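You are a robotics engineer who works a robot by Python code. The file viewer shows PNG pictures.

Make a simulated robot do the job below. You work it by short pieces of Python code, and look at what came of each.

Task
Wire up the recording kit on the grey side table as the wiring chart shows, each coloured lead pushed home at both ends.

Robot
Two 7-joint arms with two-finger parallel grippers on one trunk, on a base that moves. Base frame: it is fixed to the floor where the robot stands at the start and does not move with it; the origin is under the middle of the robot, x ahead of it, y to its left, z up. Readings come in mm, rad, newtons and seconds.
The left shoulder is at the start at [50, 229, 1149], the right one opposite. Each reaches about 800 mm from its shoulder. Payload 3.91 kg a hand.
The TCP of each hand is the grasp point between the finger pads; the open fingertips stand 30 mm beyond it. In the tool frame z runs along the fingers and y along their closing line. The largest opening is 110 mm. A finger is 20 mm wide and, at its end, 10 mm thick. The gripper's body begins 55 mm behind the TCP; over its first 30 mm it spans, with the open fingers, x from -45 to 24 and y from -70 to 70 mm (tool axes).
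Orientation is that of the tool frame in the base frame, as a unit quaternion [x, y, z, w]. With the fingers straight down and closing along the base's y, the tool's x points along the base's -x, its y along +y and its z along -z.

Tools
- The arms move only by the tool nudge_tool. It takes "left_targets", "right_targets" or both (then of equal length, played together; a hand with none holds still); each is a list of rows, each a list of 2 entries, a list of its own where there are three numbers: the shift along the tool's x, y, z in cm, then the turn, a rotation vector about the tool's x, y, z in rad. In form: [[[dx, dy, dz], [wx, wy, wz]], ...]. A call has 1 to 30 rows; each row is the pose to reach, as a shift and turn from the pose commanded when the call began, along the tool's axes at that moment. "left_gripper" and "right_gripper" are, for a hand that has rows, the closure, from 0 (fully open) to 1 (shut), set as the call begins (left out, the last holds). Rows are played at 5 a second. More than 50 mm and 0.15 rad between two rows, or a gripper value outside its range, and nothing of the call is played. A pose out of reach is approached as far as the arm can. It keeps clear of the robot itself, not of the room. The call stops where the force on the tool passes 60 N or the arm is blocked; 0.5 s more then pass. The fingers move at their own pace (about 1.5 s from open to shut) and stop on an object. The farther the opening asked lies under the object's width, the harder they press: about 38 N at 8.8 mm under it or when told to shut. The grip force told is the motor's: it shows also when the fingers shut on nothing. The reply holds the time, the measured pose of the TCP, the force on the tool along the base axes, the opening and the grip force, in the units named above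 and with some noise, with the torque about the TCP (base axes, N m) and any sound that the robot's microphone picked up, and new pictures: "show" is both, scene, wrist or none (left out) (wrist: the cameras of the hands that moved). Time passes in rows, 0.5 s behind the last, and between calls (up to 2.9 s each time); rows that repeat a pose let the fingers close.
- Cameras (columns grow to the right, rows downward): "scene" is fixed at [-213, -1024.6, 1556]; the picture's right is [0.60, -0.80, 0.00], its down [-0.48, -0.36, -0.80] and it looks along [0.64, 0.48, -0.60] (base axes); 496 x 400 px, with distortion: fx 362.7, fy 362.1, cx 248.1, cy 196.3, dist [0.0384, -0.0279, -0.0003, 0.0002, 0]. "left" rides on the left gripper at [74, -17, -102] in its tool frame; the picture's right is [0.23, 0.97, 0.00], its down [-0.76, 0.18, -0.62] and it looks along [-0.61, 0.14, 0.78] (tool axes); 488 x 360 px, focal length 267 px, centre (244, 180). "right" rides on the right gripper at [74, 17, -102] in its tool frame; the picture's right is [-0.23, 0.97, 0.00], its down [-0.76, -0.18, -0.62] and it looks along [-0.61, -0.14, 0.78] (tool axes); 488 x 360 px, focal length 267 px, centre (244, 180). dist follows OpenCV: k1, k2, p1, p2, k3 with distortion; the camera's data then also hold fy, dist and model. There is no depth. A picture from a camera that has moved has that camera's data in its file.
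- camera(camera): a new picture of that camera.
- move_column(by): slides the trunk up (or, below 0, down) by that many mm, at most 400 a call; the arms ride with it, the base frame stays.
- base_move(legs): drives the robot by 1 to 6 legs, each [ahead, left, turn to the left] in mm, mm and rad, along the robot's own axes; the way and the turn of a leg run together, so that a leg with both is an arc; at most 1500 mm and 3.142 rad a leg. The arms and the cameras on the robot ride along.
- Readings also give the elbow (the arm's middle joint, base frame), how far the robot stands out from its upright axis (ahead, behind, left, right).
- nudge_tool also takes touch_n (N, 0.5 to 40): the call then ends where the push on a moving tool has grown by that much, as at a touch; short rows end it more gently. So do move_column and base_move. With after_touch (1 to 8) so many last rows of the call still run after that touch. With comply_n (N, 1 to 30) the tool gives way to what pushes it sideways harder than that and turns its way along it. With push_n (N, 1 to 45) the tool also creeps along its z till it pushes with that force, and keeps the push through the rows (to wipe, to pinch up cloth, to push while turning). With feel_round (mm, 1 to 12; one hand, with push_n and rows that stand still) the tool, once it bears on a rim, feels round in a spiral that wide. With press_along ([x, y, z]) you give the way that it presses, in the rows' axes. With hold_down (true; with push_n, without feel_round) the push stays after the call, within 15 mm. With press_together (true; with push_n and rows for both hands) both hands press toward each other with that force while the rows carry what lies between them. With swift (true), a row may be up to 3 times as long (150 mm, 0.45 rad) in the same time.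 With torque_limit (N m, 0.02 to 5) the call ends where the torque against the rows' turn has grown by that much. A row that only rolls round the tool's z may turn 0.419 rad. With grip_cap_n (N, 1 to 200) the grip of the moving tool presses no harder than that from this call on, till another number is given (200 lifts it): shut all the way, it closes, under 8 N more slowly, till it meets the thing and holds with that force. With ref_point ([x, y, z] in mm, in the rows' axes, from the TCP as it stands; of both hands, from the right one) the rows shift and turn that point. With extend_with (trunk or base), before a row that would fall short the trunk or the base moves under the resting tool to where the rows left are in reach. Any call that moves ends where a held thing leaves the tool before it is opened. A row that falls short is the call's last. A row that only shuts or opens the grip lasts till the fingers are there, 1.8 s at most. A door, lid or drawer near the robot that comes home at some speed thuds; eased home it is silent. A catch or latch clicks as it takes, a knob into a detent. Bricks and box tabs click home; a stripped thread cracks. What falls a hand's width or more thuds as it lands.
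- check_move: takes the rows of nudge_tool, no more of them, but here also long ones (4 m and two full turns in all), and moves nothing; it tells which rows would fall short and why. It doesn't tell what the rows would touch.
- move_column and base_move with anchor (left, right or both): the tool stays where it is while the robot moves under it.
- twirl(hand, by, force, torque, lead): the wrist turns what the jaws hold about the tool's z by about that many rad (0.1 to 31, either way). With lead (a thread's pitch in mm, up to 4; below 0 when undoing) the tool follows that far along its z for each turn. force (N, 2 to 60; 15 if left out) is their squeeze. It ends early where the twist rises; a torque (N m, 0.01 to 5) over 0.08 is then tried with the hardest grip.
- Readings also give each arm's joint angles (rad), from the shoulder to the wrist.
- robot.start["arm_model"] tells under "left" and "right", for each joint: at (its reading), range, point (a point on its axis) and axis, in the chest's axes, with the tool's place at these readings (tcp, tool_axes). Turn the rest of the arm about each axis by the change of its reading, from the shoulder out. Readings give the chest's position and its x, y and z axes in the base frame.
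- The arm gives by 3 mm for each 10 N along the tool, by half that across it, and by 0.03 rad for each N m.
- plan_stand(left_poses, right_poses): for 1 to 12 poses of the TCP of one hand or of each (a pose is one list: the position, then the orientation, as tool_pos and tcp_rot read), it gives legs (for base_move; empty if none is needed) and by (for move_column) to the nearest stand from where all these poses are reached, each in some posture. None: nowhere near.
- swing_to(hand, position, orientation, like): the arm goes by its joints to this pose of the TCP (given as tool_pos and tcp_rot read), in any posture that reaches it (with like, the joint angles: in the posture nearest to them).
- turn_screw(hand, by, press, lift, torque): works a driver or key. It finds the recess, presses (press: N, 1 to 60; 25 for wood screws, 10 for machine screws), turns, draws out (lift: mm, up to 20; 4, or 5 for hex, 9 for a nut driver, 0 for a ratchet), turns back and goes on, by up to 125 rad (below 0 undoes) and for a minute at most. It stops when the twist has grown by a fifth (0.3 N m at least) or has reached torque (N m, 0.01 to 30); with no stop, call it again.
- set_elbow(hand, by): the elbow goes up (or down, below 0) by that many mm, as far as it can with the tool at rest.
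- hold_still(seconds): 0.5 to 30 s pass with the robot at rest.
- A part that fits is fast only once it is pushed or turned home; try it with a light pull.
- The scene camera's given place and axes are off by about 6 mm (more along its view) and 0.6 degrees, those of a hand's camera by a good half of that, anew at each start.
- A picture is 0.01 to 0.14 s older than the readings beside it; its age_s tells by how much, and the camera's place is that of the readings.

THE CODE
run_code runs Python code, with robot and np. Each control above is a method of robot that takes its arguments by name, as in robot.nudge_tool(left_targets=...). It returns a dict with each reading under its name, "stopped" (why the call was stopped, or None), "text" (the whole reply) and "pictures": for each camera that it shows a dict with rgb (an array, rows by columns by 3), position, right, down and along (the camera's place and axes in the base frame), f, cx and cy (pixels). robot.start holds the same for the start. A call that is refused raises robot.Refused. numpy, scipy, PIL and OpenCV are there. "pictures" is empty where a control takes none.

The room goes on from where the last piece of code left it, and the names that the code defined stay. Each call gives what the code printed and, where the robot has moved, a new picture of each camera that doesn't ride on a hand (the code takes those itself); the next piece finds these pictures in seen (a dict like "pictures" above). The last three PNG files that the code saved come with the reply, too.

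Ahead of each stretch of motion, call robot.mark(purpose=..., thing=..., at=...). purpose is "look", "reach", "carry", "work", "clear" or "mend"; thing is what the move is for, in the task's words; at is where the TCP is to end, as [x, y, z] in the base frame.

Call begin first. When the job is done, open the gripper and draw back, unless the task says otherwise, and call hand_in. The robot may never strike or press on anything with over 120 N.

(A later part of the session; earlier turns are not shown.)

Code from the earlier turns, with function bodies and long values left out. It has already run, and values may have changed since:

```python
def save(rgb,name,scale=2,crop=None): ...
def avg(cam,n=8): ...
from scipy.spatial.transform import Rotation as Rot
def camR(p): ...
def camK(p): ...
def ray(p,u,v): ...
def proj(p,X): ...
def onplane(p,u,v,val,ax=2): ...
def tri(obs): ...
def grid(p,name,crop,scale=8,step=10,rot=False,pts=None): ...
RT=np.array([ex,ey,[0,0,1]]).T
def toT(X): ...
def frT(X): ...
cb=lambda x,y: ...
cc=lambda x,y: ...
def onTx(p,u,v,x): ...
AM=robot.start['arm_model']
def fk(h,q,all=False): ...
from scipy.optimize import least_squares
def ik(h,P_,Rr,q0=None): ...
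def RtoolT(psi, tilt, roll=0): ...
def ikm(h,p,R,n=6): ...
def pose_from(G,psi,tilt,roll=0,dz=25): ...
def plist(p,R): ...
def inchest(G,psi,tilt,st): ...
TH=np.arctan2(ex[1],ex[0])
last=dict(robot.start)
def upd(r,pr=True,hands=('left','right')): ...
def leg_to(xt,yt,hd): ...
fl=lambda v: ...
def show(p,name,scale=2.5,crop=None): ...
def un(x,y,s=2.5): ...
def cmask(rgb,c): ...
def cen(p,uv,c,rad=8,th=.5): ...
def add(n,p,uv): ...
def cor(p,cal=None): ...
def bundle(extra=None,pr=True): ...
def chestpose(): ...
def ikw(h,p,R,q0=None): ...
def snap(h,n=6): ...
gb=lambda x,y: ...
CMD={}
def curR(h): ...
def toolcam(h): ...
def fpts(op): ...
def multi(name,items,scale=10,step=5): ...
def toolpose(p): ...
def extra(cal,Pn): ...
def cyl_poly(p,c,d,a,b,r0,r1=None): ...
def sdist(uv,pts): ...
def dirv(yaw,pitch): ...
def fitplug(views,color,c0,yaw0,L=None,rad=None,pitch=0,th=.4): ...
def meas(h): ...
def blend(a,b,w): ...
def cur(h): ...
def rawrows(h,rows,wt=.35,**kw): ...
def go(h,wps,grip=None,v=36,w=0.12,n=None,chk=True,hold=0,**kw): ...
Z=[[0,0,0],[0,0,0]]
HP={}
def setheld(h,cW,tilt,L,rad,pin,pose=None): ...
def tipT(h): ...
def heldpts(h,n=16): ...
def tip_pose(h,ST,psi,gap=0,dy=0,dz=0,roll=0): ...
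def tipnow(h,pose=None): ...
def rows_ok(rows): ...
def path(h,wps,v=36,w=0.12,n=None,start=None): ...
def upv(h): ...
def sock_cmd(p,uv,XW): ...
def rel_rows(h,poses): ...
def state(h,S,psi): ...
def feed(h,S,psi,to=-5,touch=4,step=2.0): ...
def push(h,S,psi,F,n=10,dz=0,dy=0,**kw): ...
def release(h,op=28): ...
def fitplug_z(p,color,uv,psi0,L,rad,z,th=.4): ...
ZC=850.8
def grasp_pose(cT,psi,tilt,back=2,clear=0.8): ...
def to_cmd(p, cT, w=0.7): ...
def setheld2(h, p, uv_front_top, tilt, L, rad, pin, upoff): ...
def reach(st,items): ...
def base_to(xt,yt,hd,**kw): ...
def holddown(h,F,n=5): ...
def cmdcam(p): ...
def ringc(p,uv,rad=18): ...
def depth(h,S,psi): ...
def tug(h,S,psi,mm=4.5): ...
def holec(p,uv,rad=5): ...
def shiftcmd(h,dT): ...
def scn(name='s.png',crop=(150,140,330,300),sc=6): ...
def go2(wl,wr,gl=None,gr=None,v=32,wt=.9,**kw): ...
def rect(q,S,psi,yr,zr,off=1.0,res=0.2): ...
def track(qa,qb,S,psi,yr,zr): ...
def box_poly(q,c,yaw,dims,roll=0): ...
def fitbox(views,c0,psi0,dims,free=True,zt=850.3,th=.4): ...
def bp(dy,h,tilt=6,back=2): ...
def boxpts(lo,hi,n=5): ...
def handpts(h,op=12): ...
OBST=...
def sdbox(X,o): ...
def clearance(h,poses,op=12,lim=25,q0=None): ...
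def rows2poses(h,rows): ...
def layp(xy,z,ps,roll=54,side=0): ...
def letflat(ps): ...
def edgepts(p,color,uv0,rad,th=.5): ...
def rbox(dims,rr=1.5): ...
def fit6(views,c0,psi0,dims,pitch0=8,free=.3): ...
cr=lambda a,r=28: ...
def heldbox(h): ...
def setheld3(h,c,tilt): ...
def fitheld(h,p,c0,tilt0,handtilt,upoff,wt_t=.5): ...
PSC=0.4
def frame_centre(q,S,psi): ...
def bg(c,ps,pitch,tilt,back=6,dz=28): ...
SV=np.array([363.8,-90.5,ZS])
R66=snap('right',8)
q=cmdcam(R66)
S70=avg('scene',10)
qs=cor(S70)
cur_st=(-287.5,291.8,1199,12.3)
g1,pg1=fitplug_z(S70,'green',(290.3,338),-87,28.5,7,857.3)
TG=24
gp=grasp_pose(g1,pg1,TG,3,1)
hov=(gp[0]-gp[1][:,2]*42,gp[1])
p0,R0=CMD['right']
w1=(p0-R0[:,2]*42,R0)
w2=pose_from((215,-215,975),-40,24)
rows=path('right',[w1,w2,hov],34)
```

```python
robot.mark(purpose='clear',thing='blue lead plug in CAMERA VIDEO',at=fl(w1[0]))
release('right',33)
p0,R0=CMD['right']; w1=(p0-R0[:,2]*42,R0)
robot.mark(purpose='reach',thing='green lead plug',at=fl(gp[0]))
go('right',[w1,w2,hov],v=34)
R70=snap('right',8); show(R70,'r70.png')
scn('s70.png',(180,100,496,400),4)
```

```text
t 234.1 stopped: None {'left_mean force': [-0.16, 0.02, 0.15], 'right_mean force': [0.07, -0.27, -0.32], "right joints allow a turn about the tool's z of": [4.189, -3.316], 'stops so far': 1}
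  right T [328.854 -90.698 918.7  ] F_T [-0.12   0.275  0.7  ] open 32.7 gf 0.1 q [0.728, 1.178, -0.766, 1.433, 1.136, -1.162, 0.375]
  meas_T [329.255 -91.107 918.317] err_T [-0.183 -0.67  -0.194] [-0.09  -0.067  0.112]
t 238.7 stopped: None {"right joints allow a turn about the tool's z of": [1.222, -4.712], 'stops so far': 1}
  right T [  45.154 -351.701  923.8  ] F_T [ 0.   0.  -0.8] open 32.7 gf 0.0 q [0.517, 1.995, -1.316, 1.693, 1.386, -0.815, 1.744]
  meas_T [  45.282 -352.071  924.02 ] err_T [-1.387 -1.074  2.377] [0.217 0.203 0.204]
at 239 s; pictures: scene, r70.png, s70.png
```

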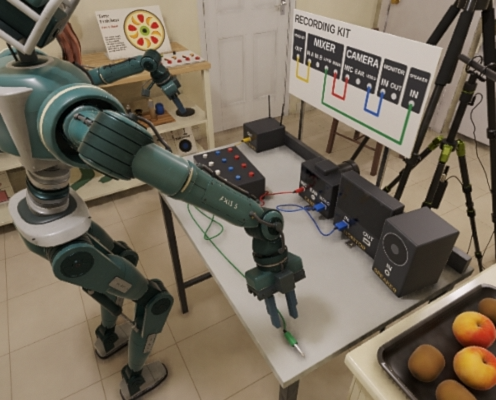

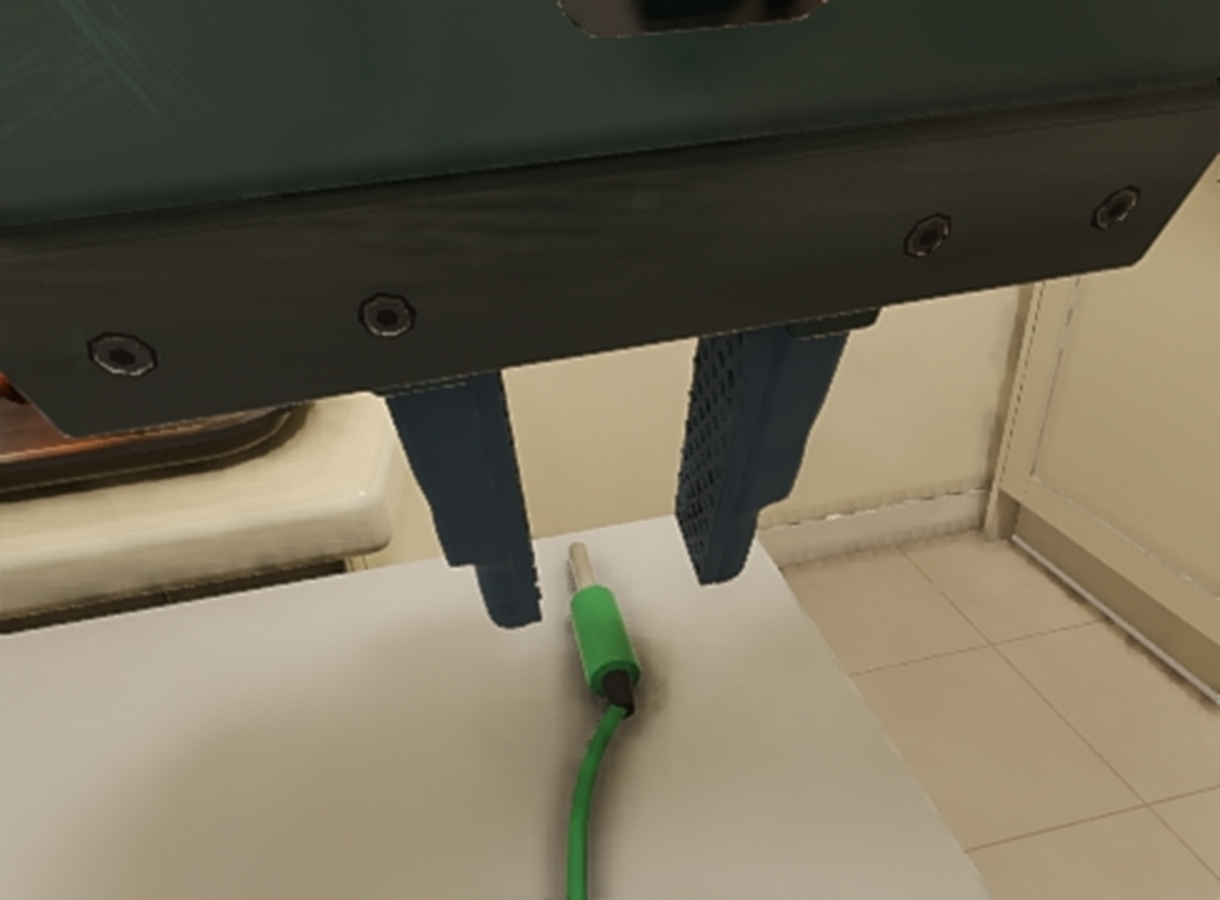

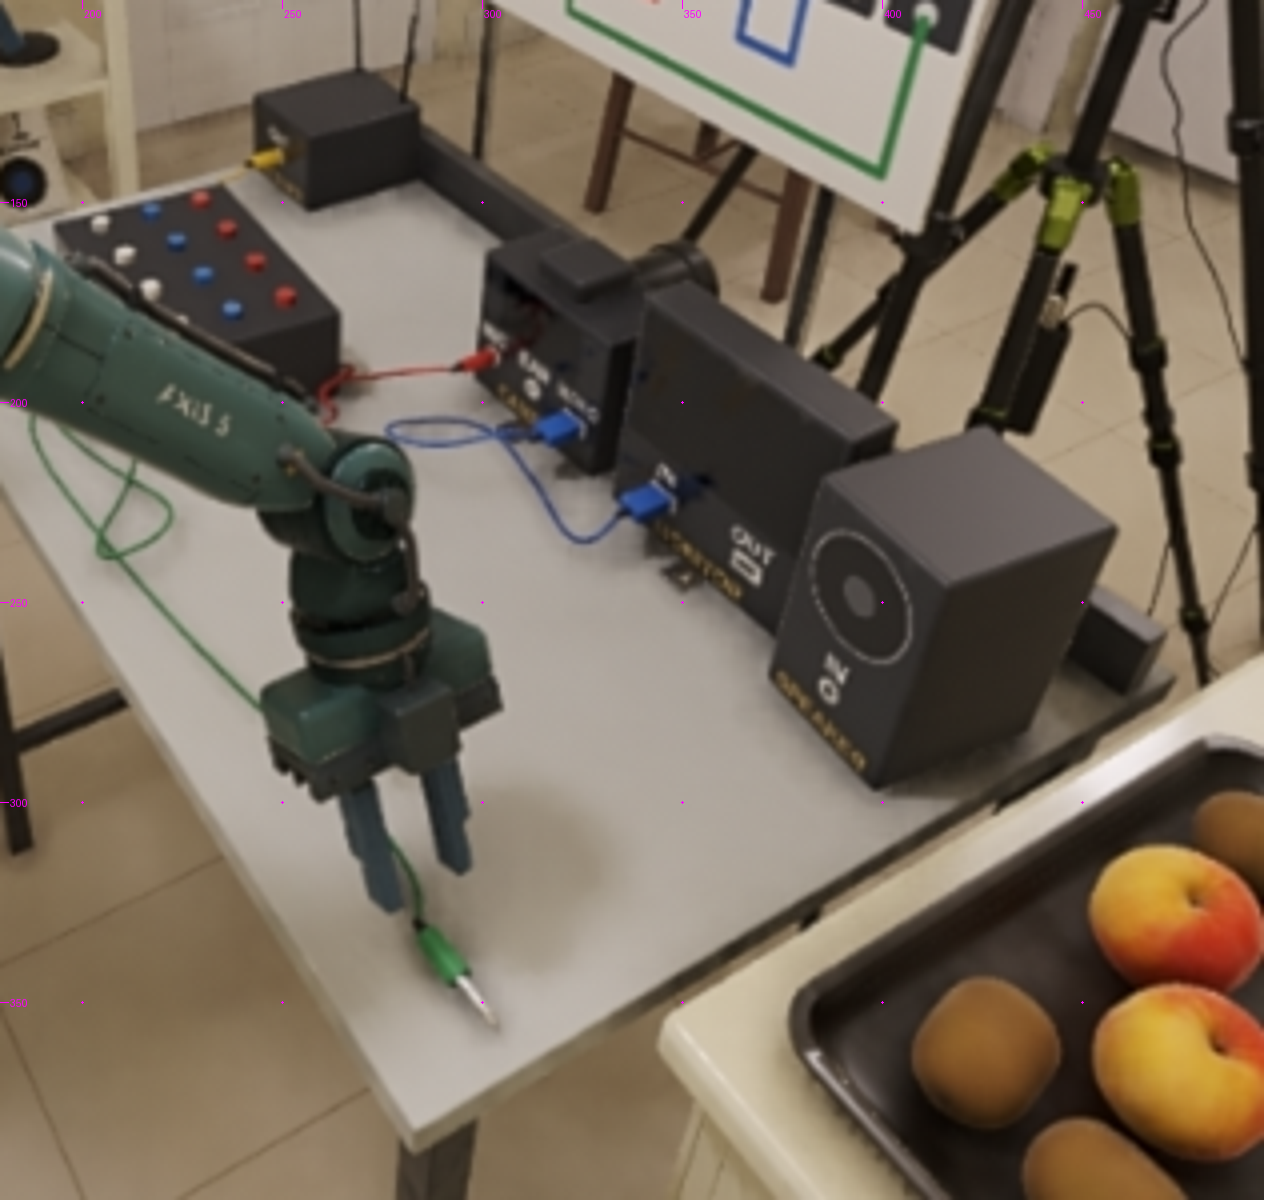

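```python
uv=un(604,638); print(uv)
gw,pgw=fitplug_z(R70,'green',uv,-88,28.5,7,857.3)
gw2,pgw2=fitplug_z(R70,'green',uv,-88,28.5,7,856.2)
q=cor(R70); d=dirv(TH+np.radians(pgw),0)
pts=np.r_[cyl_poly(q,frT(gw),d,-14.25,14.25,7)[::2],[proj(q,frT(gw)+d*44.25)],[proj(q,frT(gw)-d*24.25)]]
S71=avg('scene',10); S71['cam']='scene'; qs=cor(S71)
pts2=np.r_[cyl_poly(qs,frT(gw),d,-14.25,14.25,7)[::4],[proj(qs,frT(gw)+d*44.25)],[proj(qs,frT(gw)-d*24.25)]]
multi('m71.png',[(R70,(220,65,275,150),pts),(S71,(270,315,320,365),pts2)],10,10)
print(to_cmd(R70,gw,1), toT(CMD['right'][0]), toT(meas('right')[0]), last['chest position'])
```

```text
(245.9, 104.30000000000001)
plug [  48.285 -383.798  857.3  ] psi -88.77 rms 0.72 mean -0.65
plug [  48.206 -385.156  856.2  ] psi -88.63 rms 0.61 mean -0.56
[  49.199 -382.908  857.3  ] [  46.183 -351.373  922.475] [  45.282 -352.071  924.02 ] [141.0, -79.6, 1199.0]
at 239 s; pictures: m71.png
```

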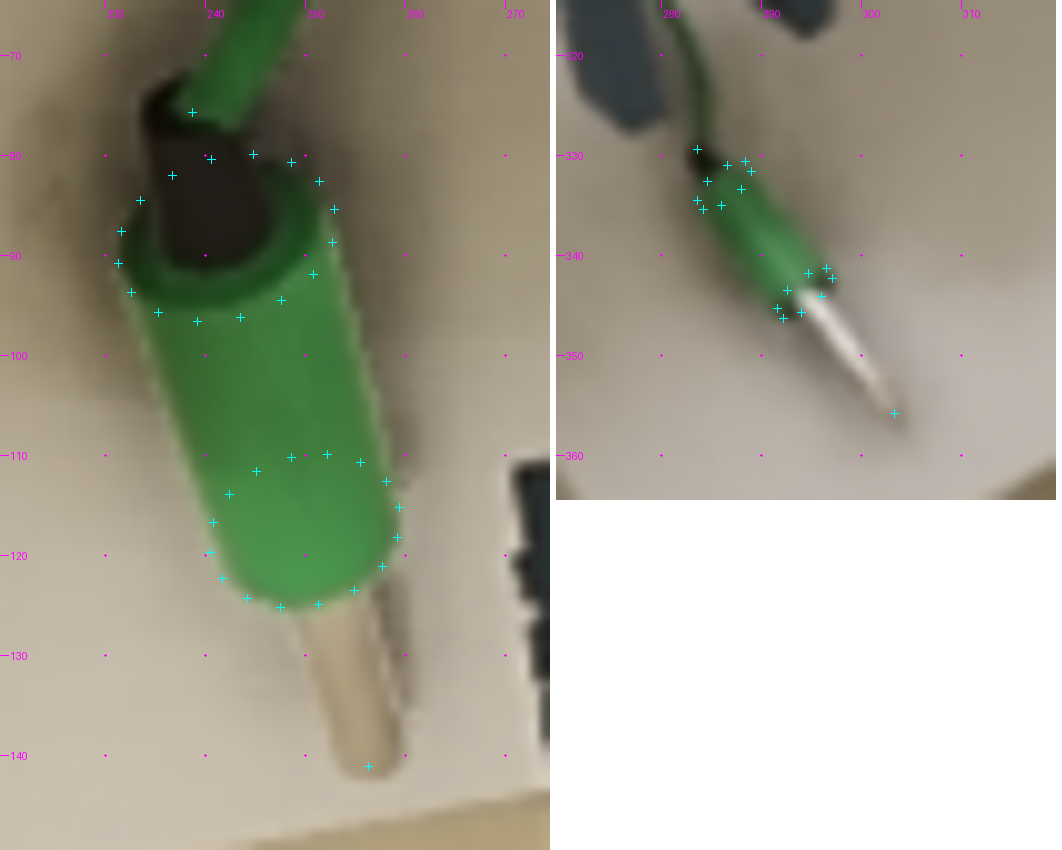

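```python
gc=to_cmd(R70,gw,0.8)+[0,-0.4,0]
gp=grasp_pose(gc,-88.6,TG,3,0.5)
print(toT(gp[0]))
go('right',[gp],v=14,touch_n=4)
R71=snap('right',8); show(R71,'r71.png',6,(180,70,320,200))
print(toT(meas('right')[0]))
```

```text
[  48.666 -369.149  882.774]
t 241.1 stopped: None {"right joints allow a turn about the tool's z of": [1.222, -4.712], 'stops so far': 1}
  right T [  46.858 -367.55   882.5  ] F_T [0.315 0.029 0.6  ] open 32.7 gf 0.1 q [0.494, 1.883, -1.368, 1.566, 1.37, -0.747, 1.754]
  meas_T [  47.355 -367.818  882.651] err_T [-1.311  1.33  -0.123] [ 0.246  0.215 -0.099]
[  47.355 -367.818  882.651]
at 241 s; pictures: scene, r71.png
```

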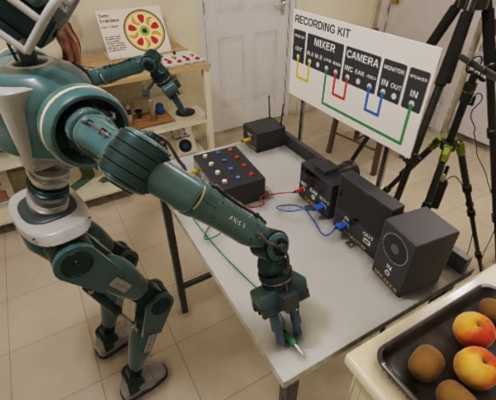

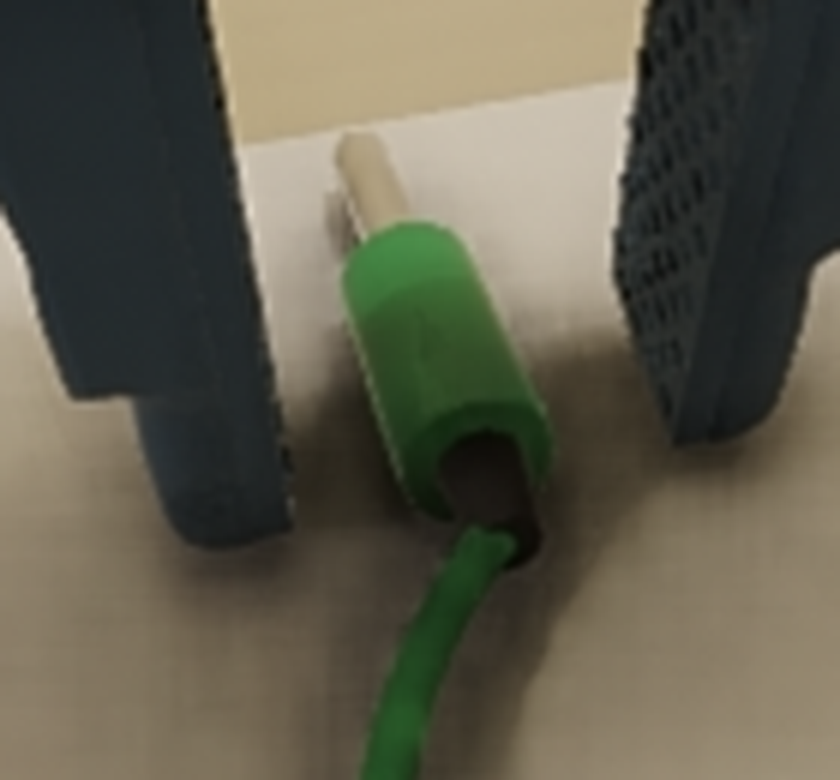

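```python
g2_,p2_=fitplug_z(R71,'green',(247,143),-88.6,28.5,7,856.2)
tp,tR=toolpose(R71); ct=tR.T@(frT(g2_)-tp); print(ct)
zpick=toT(tp)[2]; print(zpick)
if -9<ct[0]<2 and abs(ct[1])<3:
    rawrows('right',[Z],right_gripper=1.0)
    R72=snap('right',8); grid(R72,'r72.png',(215,100,290,190),10,10)
    print(toT(toolpose(R72)[0]))
```

```text
plug [  49.267 -384.061  856.2  ] psi -87.32 rms 0.64 mean -0.49
[-3.934  1.142 30.79 ]
882.8022591711953
t 241.8 stopped: None {'left_mean force': [-0.04, 0.0, -0.26], 'right_mean force': [-0.06, -0.09, 0.01], "right joints allow a turn about the tool's z of": [1.222, -4.712], 'stops so far': 1}
  right T [  46.766 -367.59   882.6  ] F_T [ 0.544 -0.744  0.7  ] open 12.3 gf 38.0 q [0.494, 1.883, -1.368, 1.567, 1.37, -0.747, 1.754]
  meas_T [  47.243 -367.816  882.756] err_T [-0.964  0.867  0.025] [ 0.158  0.141 -0.064]
[  47.719 -368.041  882.912]
at 242 s; pictures: scene, r72.png
```

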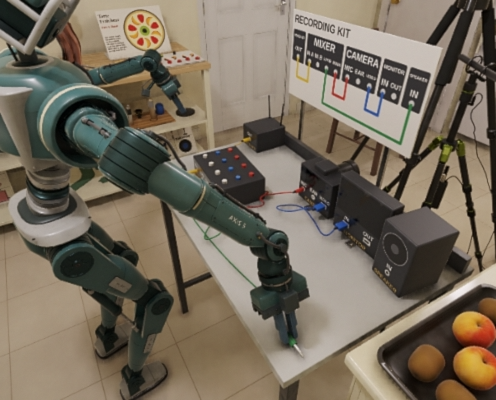

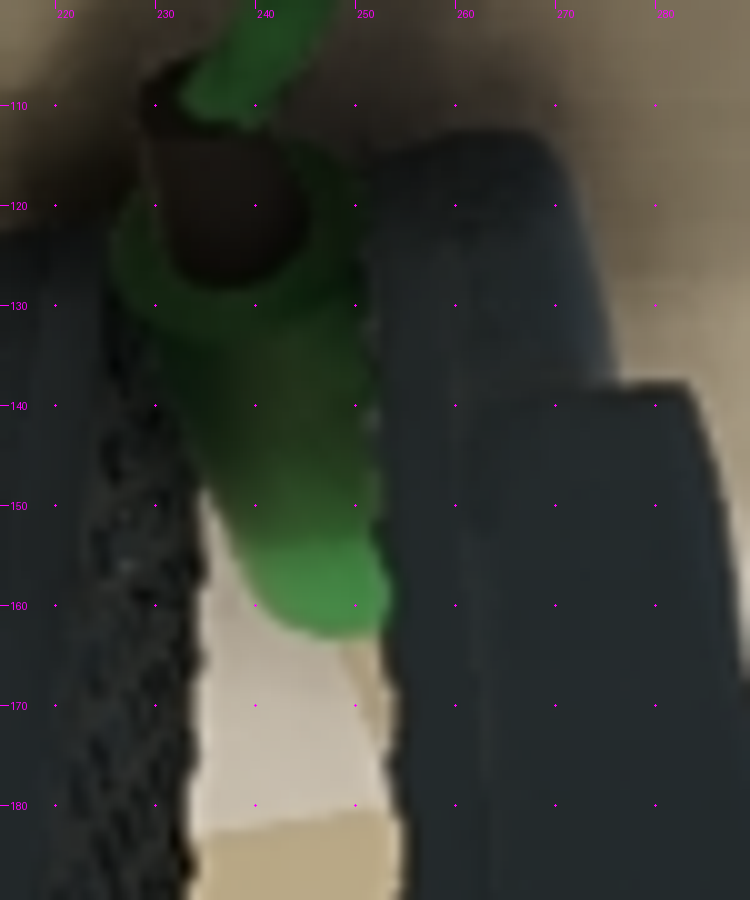

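```python
zpick=882.8
setheld2('right',R72,163.2,TG,28.5,7,30,-(zpick-856.2))
grid(R72,'r72.png',(215,100,290,190),10,10,pts=heldpts('right'))
# speaker box fit in the scene picture
obs={(0,1,0):(371.6,268.2),(0,-1,0):(398.5,297.2),(1,-1,0):(436.5,282.3),(0,1,1):(384.8,218.3),(0,-1,1):(416.2,246.5),(1,-1,1):(459.5,231.2),(1,1,1):(425.5,205.3)}
def spk(x,k): return np.r_[x[:2],850.6]+Rot.from_euler('z',x[2],degrees=True).apply([k[0]*x[3],k[1]*x[4],k[2]*x[5]])
s=least_squares(lambda x:np.concatenate([proj(qs,frT(spk(x,k)))-v for k,v in obs.items()]),[335,-368,-7,120,50,160]); print(s.x,s.fun.round(1)); SPB=s.x
print(proj(qs,frT([SPB[0]-1,SPB[1],888.7])), holec(S71,(386.5,272),2))
SS=np.array([SPB[0]-1,SPB[1],888.7]); PSS=SPB[2]
for st in [(-290,-150,1199,-22),(-290,-180,1199,-20),(-290,-140,1199,-27)]:
    print(st); reach(st,[('right',((320,-366,888.7),-7,24)),('right',((230,-356,920),-7,24)),('left',((395,-370,1016),-55,30)),('left',((395,-370,1016),-70,35))])
```

```text
[-4.123  0.    30.953]
[ 335.    -367.443   -6.422  116.676   48.716  165.883] [-0.6 -0.2 -0.7  0.  -0.1 -0.4  0.4 -0.   0.7 -0.1  0.1  0.2  0.   0.3]
Traceback (most recent call last):
  File "code120", line 8, in <module>
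    print(proj(qs,frT([SPB[0]-1,SPB[1],888.7])), holec(S71,(386.5,272),2))
                                                 ~~~~~^^^^^^^^^^^^^^^^^^^
  File "code51", line 5, in holec
    w=(X-u)**2+(Y-v)**2<rad**2; lo,hi=np.percentile(g[w],[5,85]); m=np.clip((hi-g)/(hi-lo)-.25,0,.6)*w; u,v=(m*X).sum()/m.sum(),(m*Y).sum()/m.sum()
                                                    ~^^^
IndexError: boolean index did not match indexed array along axis 0; size of axis is 400 but size of corresponding boolean axis is 360
at 242 s; pictures: r72.png
```

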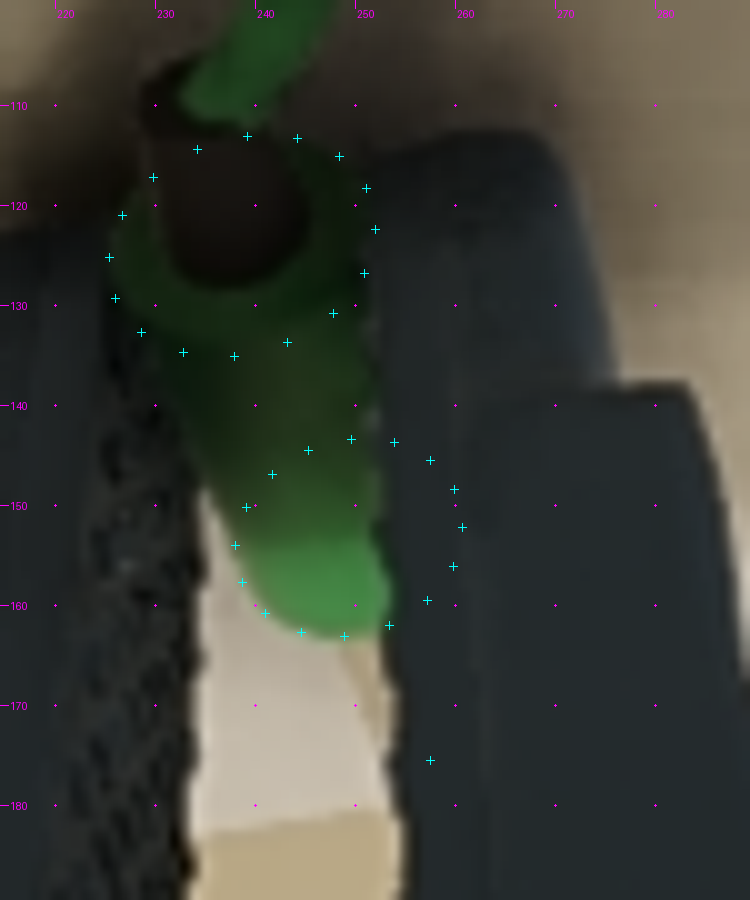

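```python
SS=np.array([SPB[0]-1,SPB[1],888.7]); PSS=SPB[2]; print(proj(qs,frT(SS)))
OBST['spk']=(tuple(spk(SPB,(.5,0,0))[:2]),PSS,(59,49),1016.5)
OBST['counter']=((450,-780),0,(355,300),905); OBST['fruit']=((400,-700),0,(260,170),990)
for st in [(-290,-150,1199,-22),(-290,-180,1199,-20),(-290,-140,1199,-27)]:
    print(st); reach(st,[('right',((320,-366,888.7),-7,24)),('right',((230,-356,920),-7,24)),('left',((395,-370,1016),-55,30)),('left',((395,-370,1016),-70,35))])
p0,R0=CMD['right']
wr=[(p0+np.array([0,0,35.]),R0), tip_pose('right',SS,PSS,75,12,22)]
pl,Rl=CMD['left']; print(toT(pl))
wl=[pose_from((235,545,1085),-22,30)]
n=max(len(path('left',wl,32)),len(path('right',wr,32))); rr=path('right',wr,32,n=n)
print(n,clearance('right',rows2poses('right',rr),12,50))
go2(wl,wr,only=1)
print(ikw('left',*wl[-1]),ikw('right',*wr[-1]))
```

```text
[386.955 271.638]
(-290, -150, 1199, -22)
   right ((320, -366, 888.7), -7, 24) 0 [ 1.08 -0.11 -0.91  0.83  0.55 -1.31  0.47] [ -55. -439. 1066.]
   right ((230, -356, 920), -7, 24) 0 [ 0.94  0.13 -0.95  1.46  0.57 -1.6   0.69] [ -99. -499. 1027.]
   left ((395, -370, 1016), -55, 30) 0 [ 1.33  0.02 -0.73  0.67  0.81 -1.31 -0.15] [ 121.  -78. 1139.]
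   left ((395, -370, 1016), -70, 35) 0 [ 1.3   0.05 -0.65  0.65  0.95 -1.28 -0.5 ] [ 124.  -68. 1133.]
(-290, -180, 1199, -20)
   right ((320, -366, 888.7), -7, 24) 0 [ 1.06 -0.11 -0.92  0.88  0.53 -1.34  0.54] [ -47. -461. 1061.]
   right ((230, -356, 920), -7, 24) 0 [ 0.93  0.11 -0.96  1.48  0.54 -1.63  0.75] [ -87. -515. 1023.]
   left ((395, -370, 1016), -55, 30) 0 [ 1.3   0.06 -0.74  0.76  0.84 -1.35 -0.15] [ 121.  -82. 1130.]
   left ((395, -370, 1016), -70, 35) 0 [ 1.28  0.08 -0.65  0.72  0.97 -1.31 -0.51] [ 123.  -73. 1124.]
(-290, -140, 1199, -27)
   right ((320, -366, 888.7), -7, 24) 0 [ 1.14 -0.25 -0.89  0.61  0.55 -1.22  0.37] [ -63. -409. 1087.]
   right ((230, -356, 920), -7, 24) 0 [ 0.97  0.03 -0.98  1.36  0.57 -1.56  0.62] [-112. -481. 1034.]
   left ((395, -370, 1016), -55, 30) 0 [ 1.28  0.15 -0.73  0.83  0.82 -1.36 -0.07] [ 140.  -65. 1123.]
   left ((395, -370, 1016), -70, 35) 0 [ 1.25  0.18 -0.66  0.81  0.96 -1.31 -0.41] [ 142.  -53. 1116.]
[ 178.451  589.933 1000.559]
22 {('fing', 'table'): 9.2}
CHECK (no move): every row is in reach
(array([ 1.237,  0.617, -0.866,  1.703,  1.173, -1.592,  0.282]), np.float64(0.004045508371494967)) (array([ 0.843,  1.71 , -1.298,  1.222,  1.941, -0.777, -0.262]), np.float64(0.03204269647709041))
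at 242 s; pictures: scene
```

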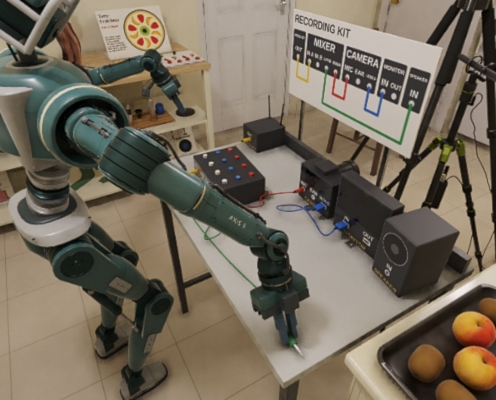

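```python
robot.mark(purpose='carry',thing='green lead plug to SPEAKER IN',at=fl(tip_pose('right',SS,PSS,16,10)[0]))
r=go2(wl,wr)
R73=snap('right',8); show(R73,'r73.png'); grid(R73,'r73g.png',(215,100,290,190),10,10,pts=heldpts('right'))
scn('s73.png',(130,60,496,400),3.4)
```

```text
t 246.7 stopped: None {"left joints allow a turn about the tool's z of": [3.316, -2.967], "right joints allow a turn about the tool's z of": [3.316, -2.618], 'stops so far': 1}
  left T [ 224.076  549.579 1104.9  ] F_T [-0.223  0.011  0.2  ] open 35.6 gf 0.0 q [1.232, 0.614, -0.866, 1.702, 1.173, -1.593, 0.284]
  right T [ 200.986 -341.065  936.5  ] F_T [-0.567  0.297 -0.3  ] open 12.3 gf 38.2 q [0.803, 1.712, -1.274, 1.216, 1.963, -0.771, -0.279]
   left err [ 0.998  0.198 -2.618]
   right err [-0.331 -1.279 -0.603]
at 247 s; pictures: scene, r73.png, r73g.png, s73.png
```

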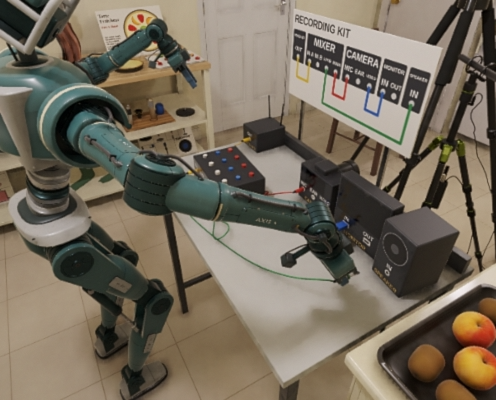

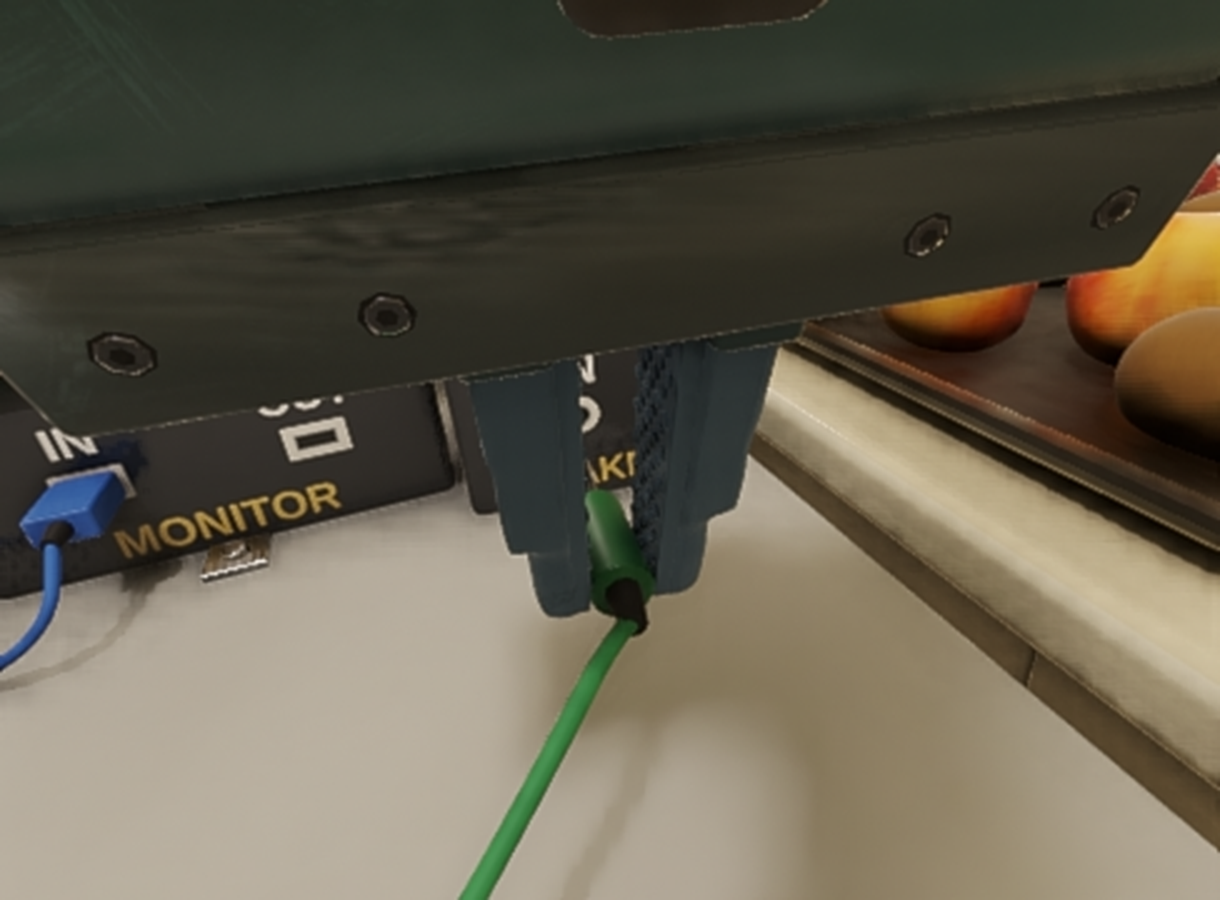

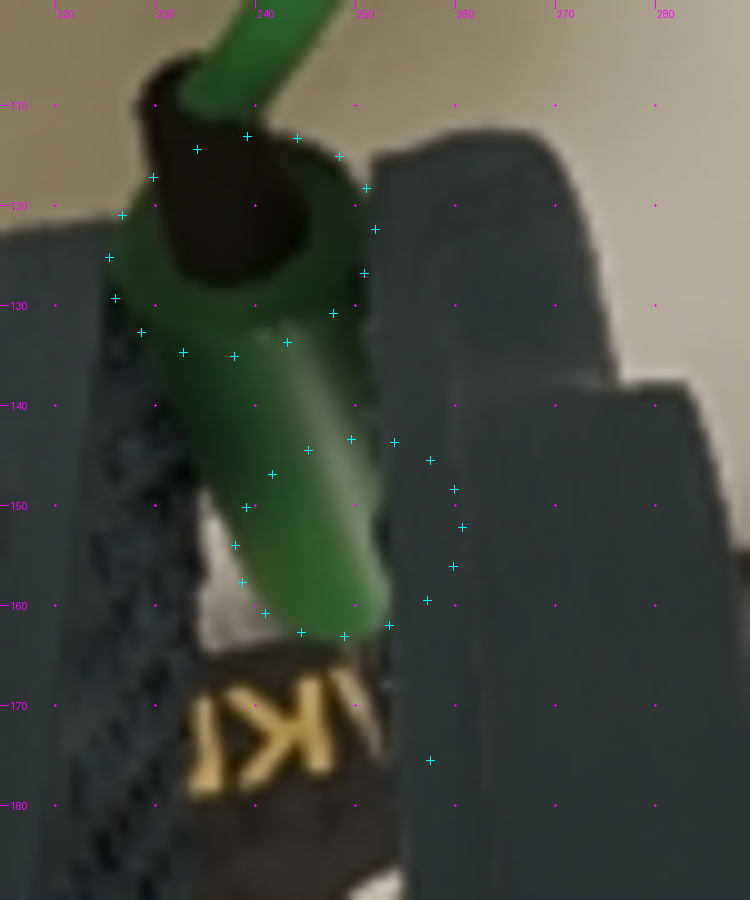

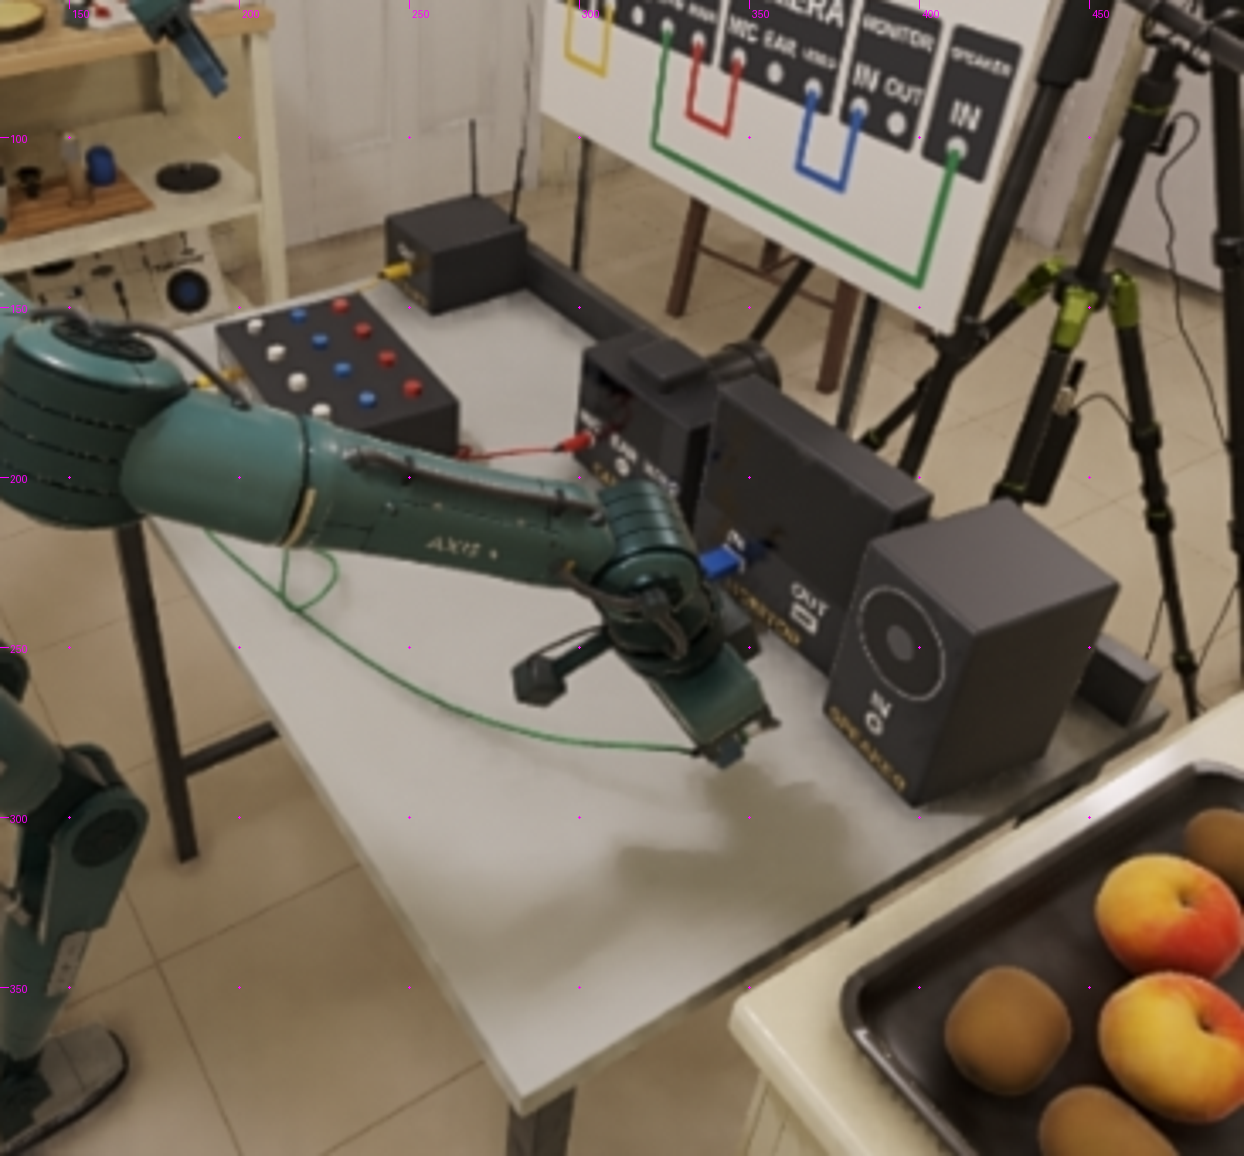

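```python
def legs_via(pts):
    x,y,th=last['robot x, y, heading']; out=[]
    for xt,yt,hd in pts:
        g=frT([xt,yt,0]); dth=TH+np.radians(hd)-th
        d=Rot.from_euler('z',-th-dth/2).apply([g[0]-x,g[1]-y,0])/np.sinc(dth/2/np.pi)
        out.append([float(d[0]),float(d[1]),float(dth)]); x,y,th=g[0],g[1],th+dth
    return out
lg=legs_via([(-300,60,-4),(-293,-172,-20.5)]); print(lg)
robot.mark(purpose='reach',thing='speaker, to steady it',at=fl(pose_from((392,-374,1025),-58,30)[0]))
r=upd(robot.base_move(legs=lg,anchor='right'))
print('base',toT(list(r['robot x, y, heading'][:2])+[0]),np.degrees(r['robot x, y, heading'][2]-TH),r['chest position'][2])
for h in CMD: CMD[h]=meas(h)
R74=snap('right',8); show(R74,'r74.png'); L74=snap('left',8); show(L74,'l74.png')
S74=scn('s74.png',(0,0,496,400),2.5)
```

```text
[[-29.313780263567608, -231.29499270534015, -0.2837925824903366], [56.26004304863769, -226.0125510239644, -0.28797932657906433]]
t 256.7 stopped: None {'stops so far': 1}
  left T [ 277.24  -221.074 1105.3  ] F_T [0.166 0.619 0.4  ] open 35.6 gf 0.1 q [1.234, 0.614, -0.866, 1.702, 1.175, -1.593, 0.283]
  right T [ 203.421 -333.666  936.9  ] F_T [ 0.229 -0.773  0.2  ] open 12.3 gf 38.0 q [1.141, 0.232, -1.297, 1.543, 0.805, -1.477, 0.96]
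base [-294.226 -159.226    0.   ] -20.742251765720862 1198.7
at 257 s; pictures: scene, r74.png, l74.png, s74.png
```

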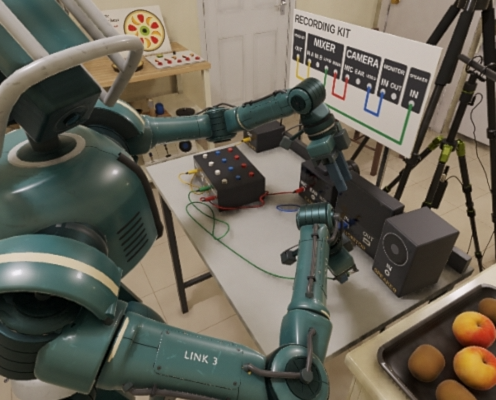

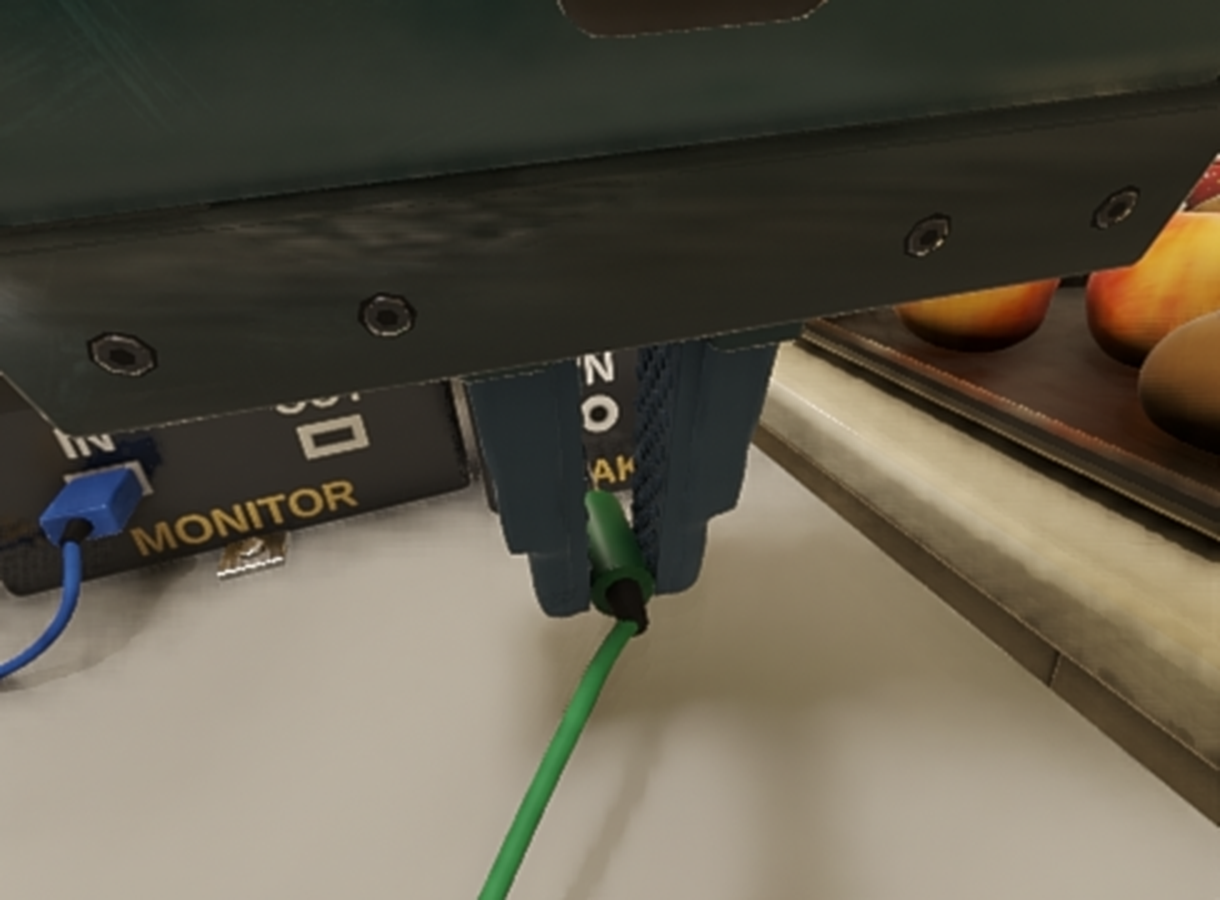

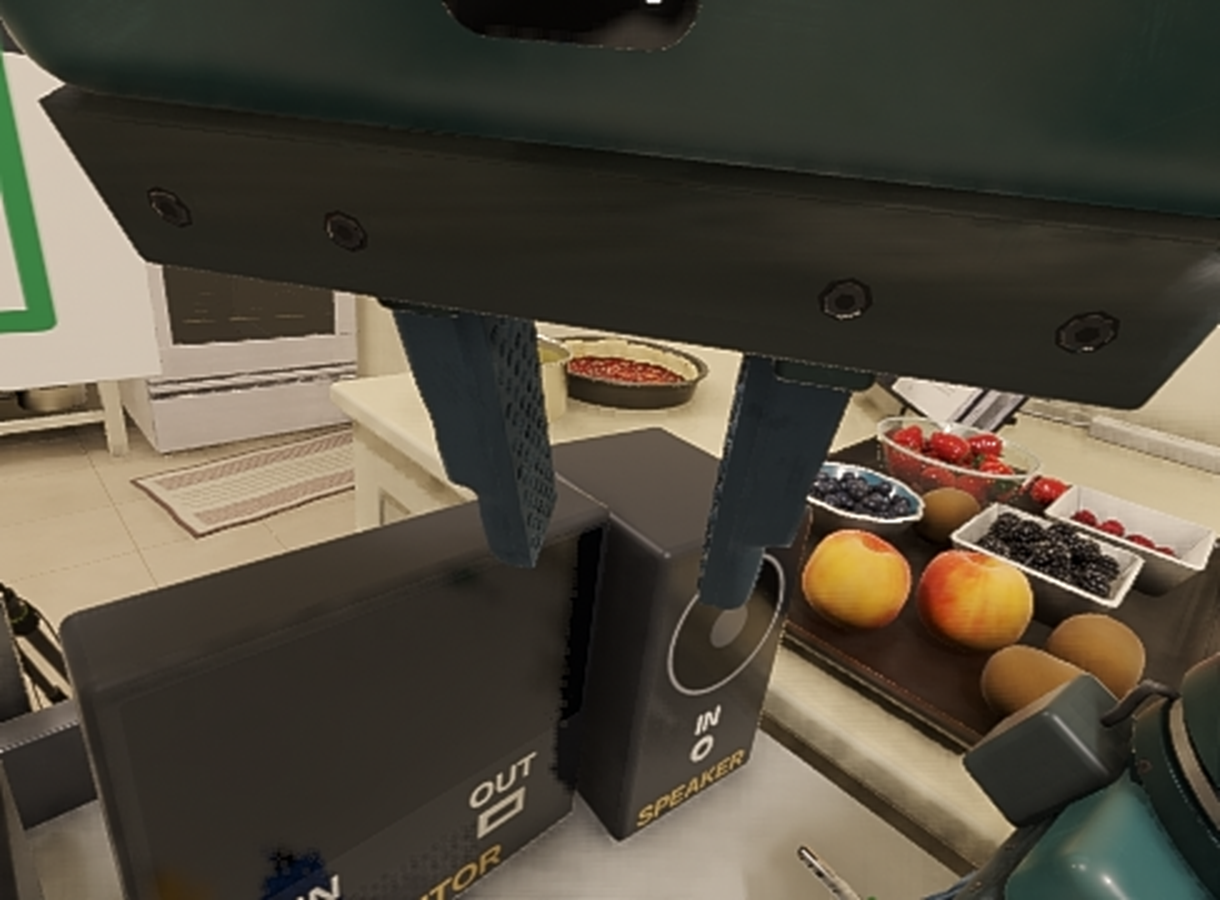

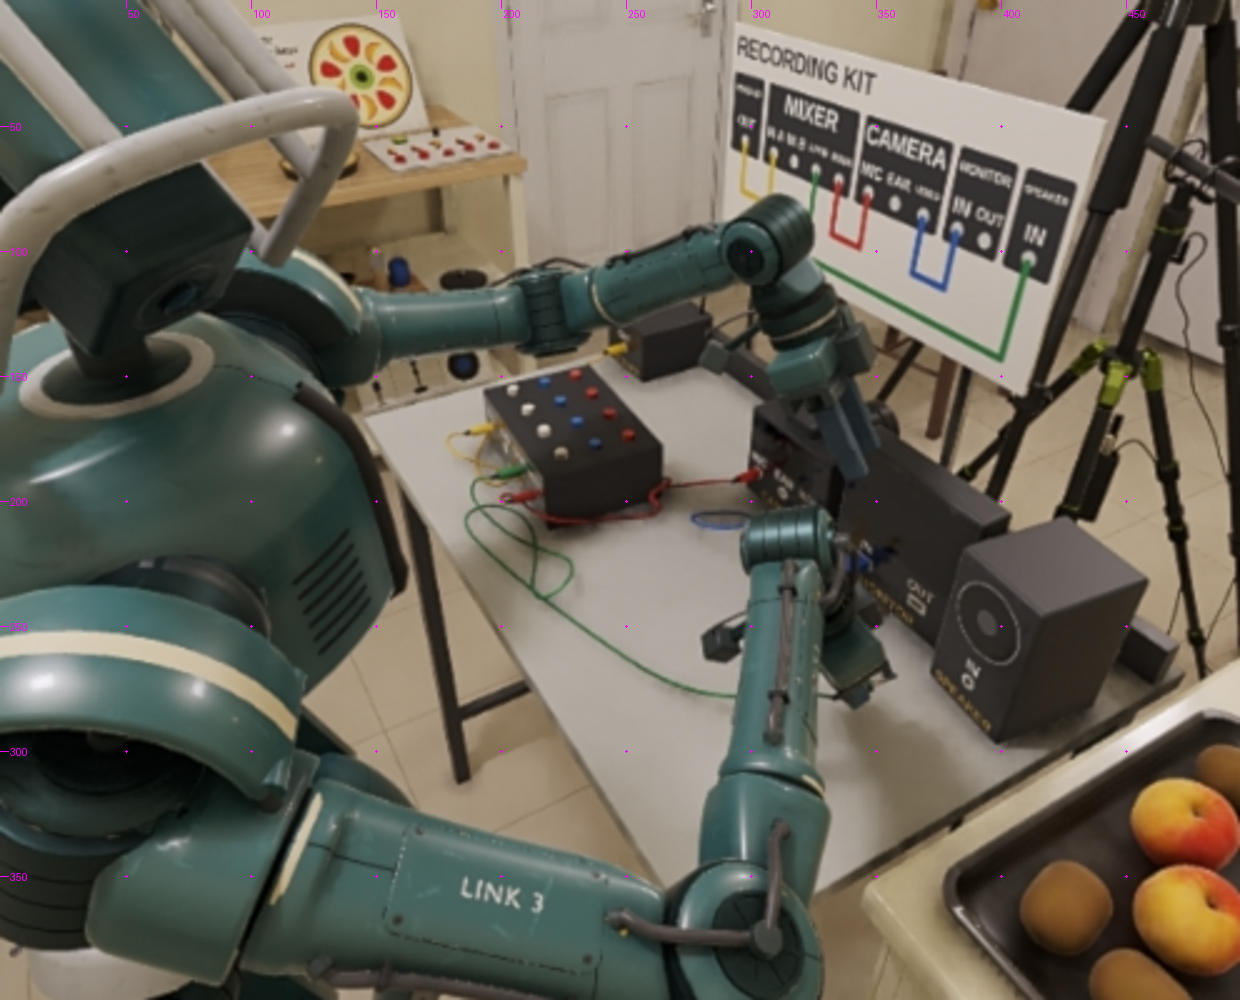

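```python
ur=holec(R74,un(600,414),4); ul=holec(L74,un(702,748),2.6); print(ur,ul)
qr,ql=cor(R74),cor(L74)
X,e=tri([(qr,*ur),(ql,*ul)]); print('tri',toT(X),e)
X3,e=tri([(qr,*ur),(ql,*ul),(qs,386.6,272.0)]); print('tri3',toT(X3),e)
print('on ZS',toT(onplane(qr,*ur,888.7)),toT(onplane(ql,*ul,888.7)))
tp,tR=meas('right'); tip=tp+tR@tipT('right'); dd=tR@HP['right']['d']; print('tip',toT(tip),dd@RT)
multi('m74.png',[(R74,(230,150,270,215),[proj(qr,frT(SS)),ur]),(L74,(135,0,250,80),np.r_[[proj(ql,frT(SS))],proj(ql,np.array([tip,tip-dd*15,tip-dd*30])),[proj(ql,frT(spk(SPB,k))) for k in obs]])],8,10)
from scipy.spatial import cKDTree
def world(h,pose,op): return np.concatenate([pose[0]+X@pose[1].T for X in handpts(h,op).values()])
Wr=cKDTree(world('right',tip_pose('right',SS,PSS,-30),12))
for ps,tl in [(-55,30),(-62,30),(-70,30),(-62,24)]:
    P_=pose_from((399,-375,1026),ps,tl); print(ps,tl,Wr.query(world('left',P_,36))[0].min(),clearance('left',[P_],36,50),ikw('left',*P_))
```

```text
(np.float64(247.99285667877442), np.float64(193.86632959272967)) (np.float64(206.25300377519764), np.float64(60.04008262696774))
tri [ 331.781 -368.593  888.817] [0.13, 0.13]
tri3 [ 331.675 -368.355  889.138] [0.31, 0.18, 0.34]
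on ZS [ 332.238 -368.802  888.7  ] [ 331.774 -368.521  888.7  ]
tip [ 263.598 -341.12   909.541] [ 0.994 -0.106 -0.006]
-55 30 33.8263869637795 {('fing', 'mon'): 25.3, ('fing', 'spk'): 0.2} (array([ 1.436,  0.021, -0.981,  0.569,  1.074, -1.237, -0.154]), np.float64(0.03269803633244044))
-62 30 39.236345291135905 {('fing', 'mon'): 29.0, ('fing', 'spk'): 0.2} (array([ 1.456, -0.005, -0.945,  0.471,  1.13 , -1.24 , -0.353]), np.float64(0.048211346547381136))
-70 30 44.48054629993425 {('fing', 'mon'): 33.9, ('fing', 'spk'): 0.2} (array([ 1.527, -0.092, -0.88 ,  0.209,  1.188, -1.233, -0.649]), np.float64(0.2665369219680397))
-62 24 42.13024192141587 {('fing', 'mon'): 31.2, ('fing', 'spk'): 0.9} (array([ 1.573, -0.152, -1.038,  0.134,  1.23 , -1.244, -0.478]), np.float64(6.65150143829905))
at 257 s; pictures: m74.png
```

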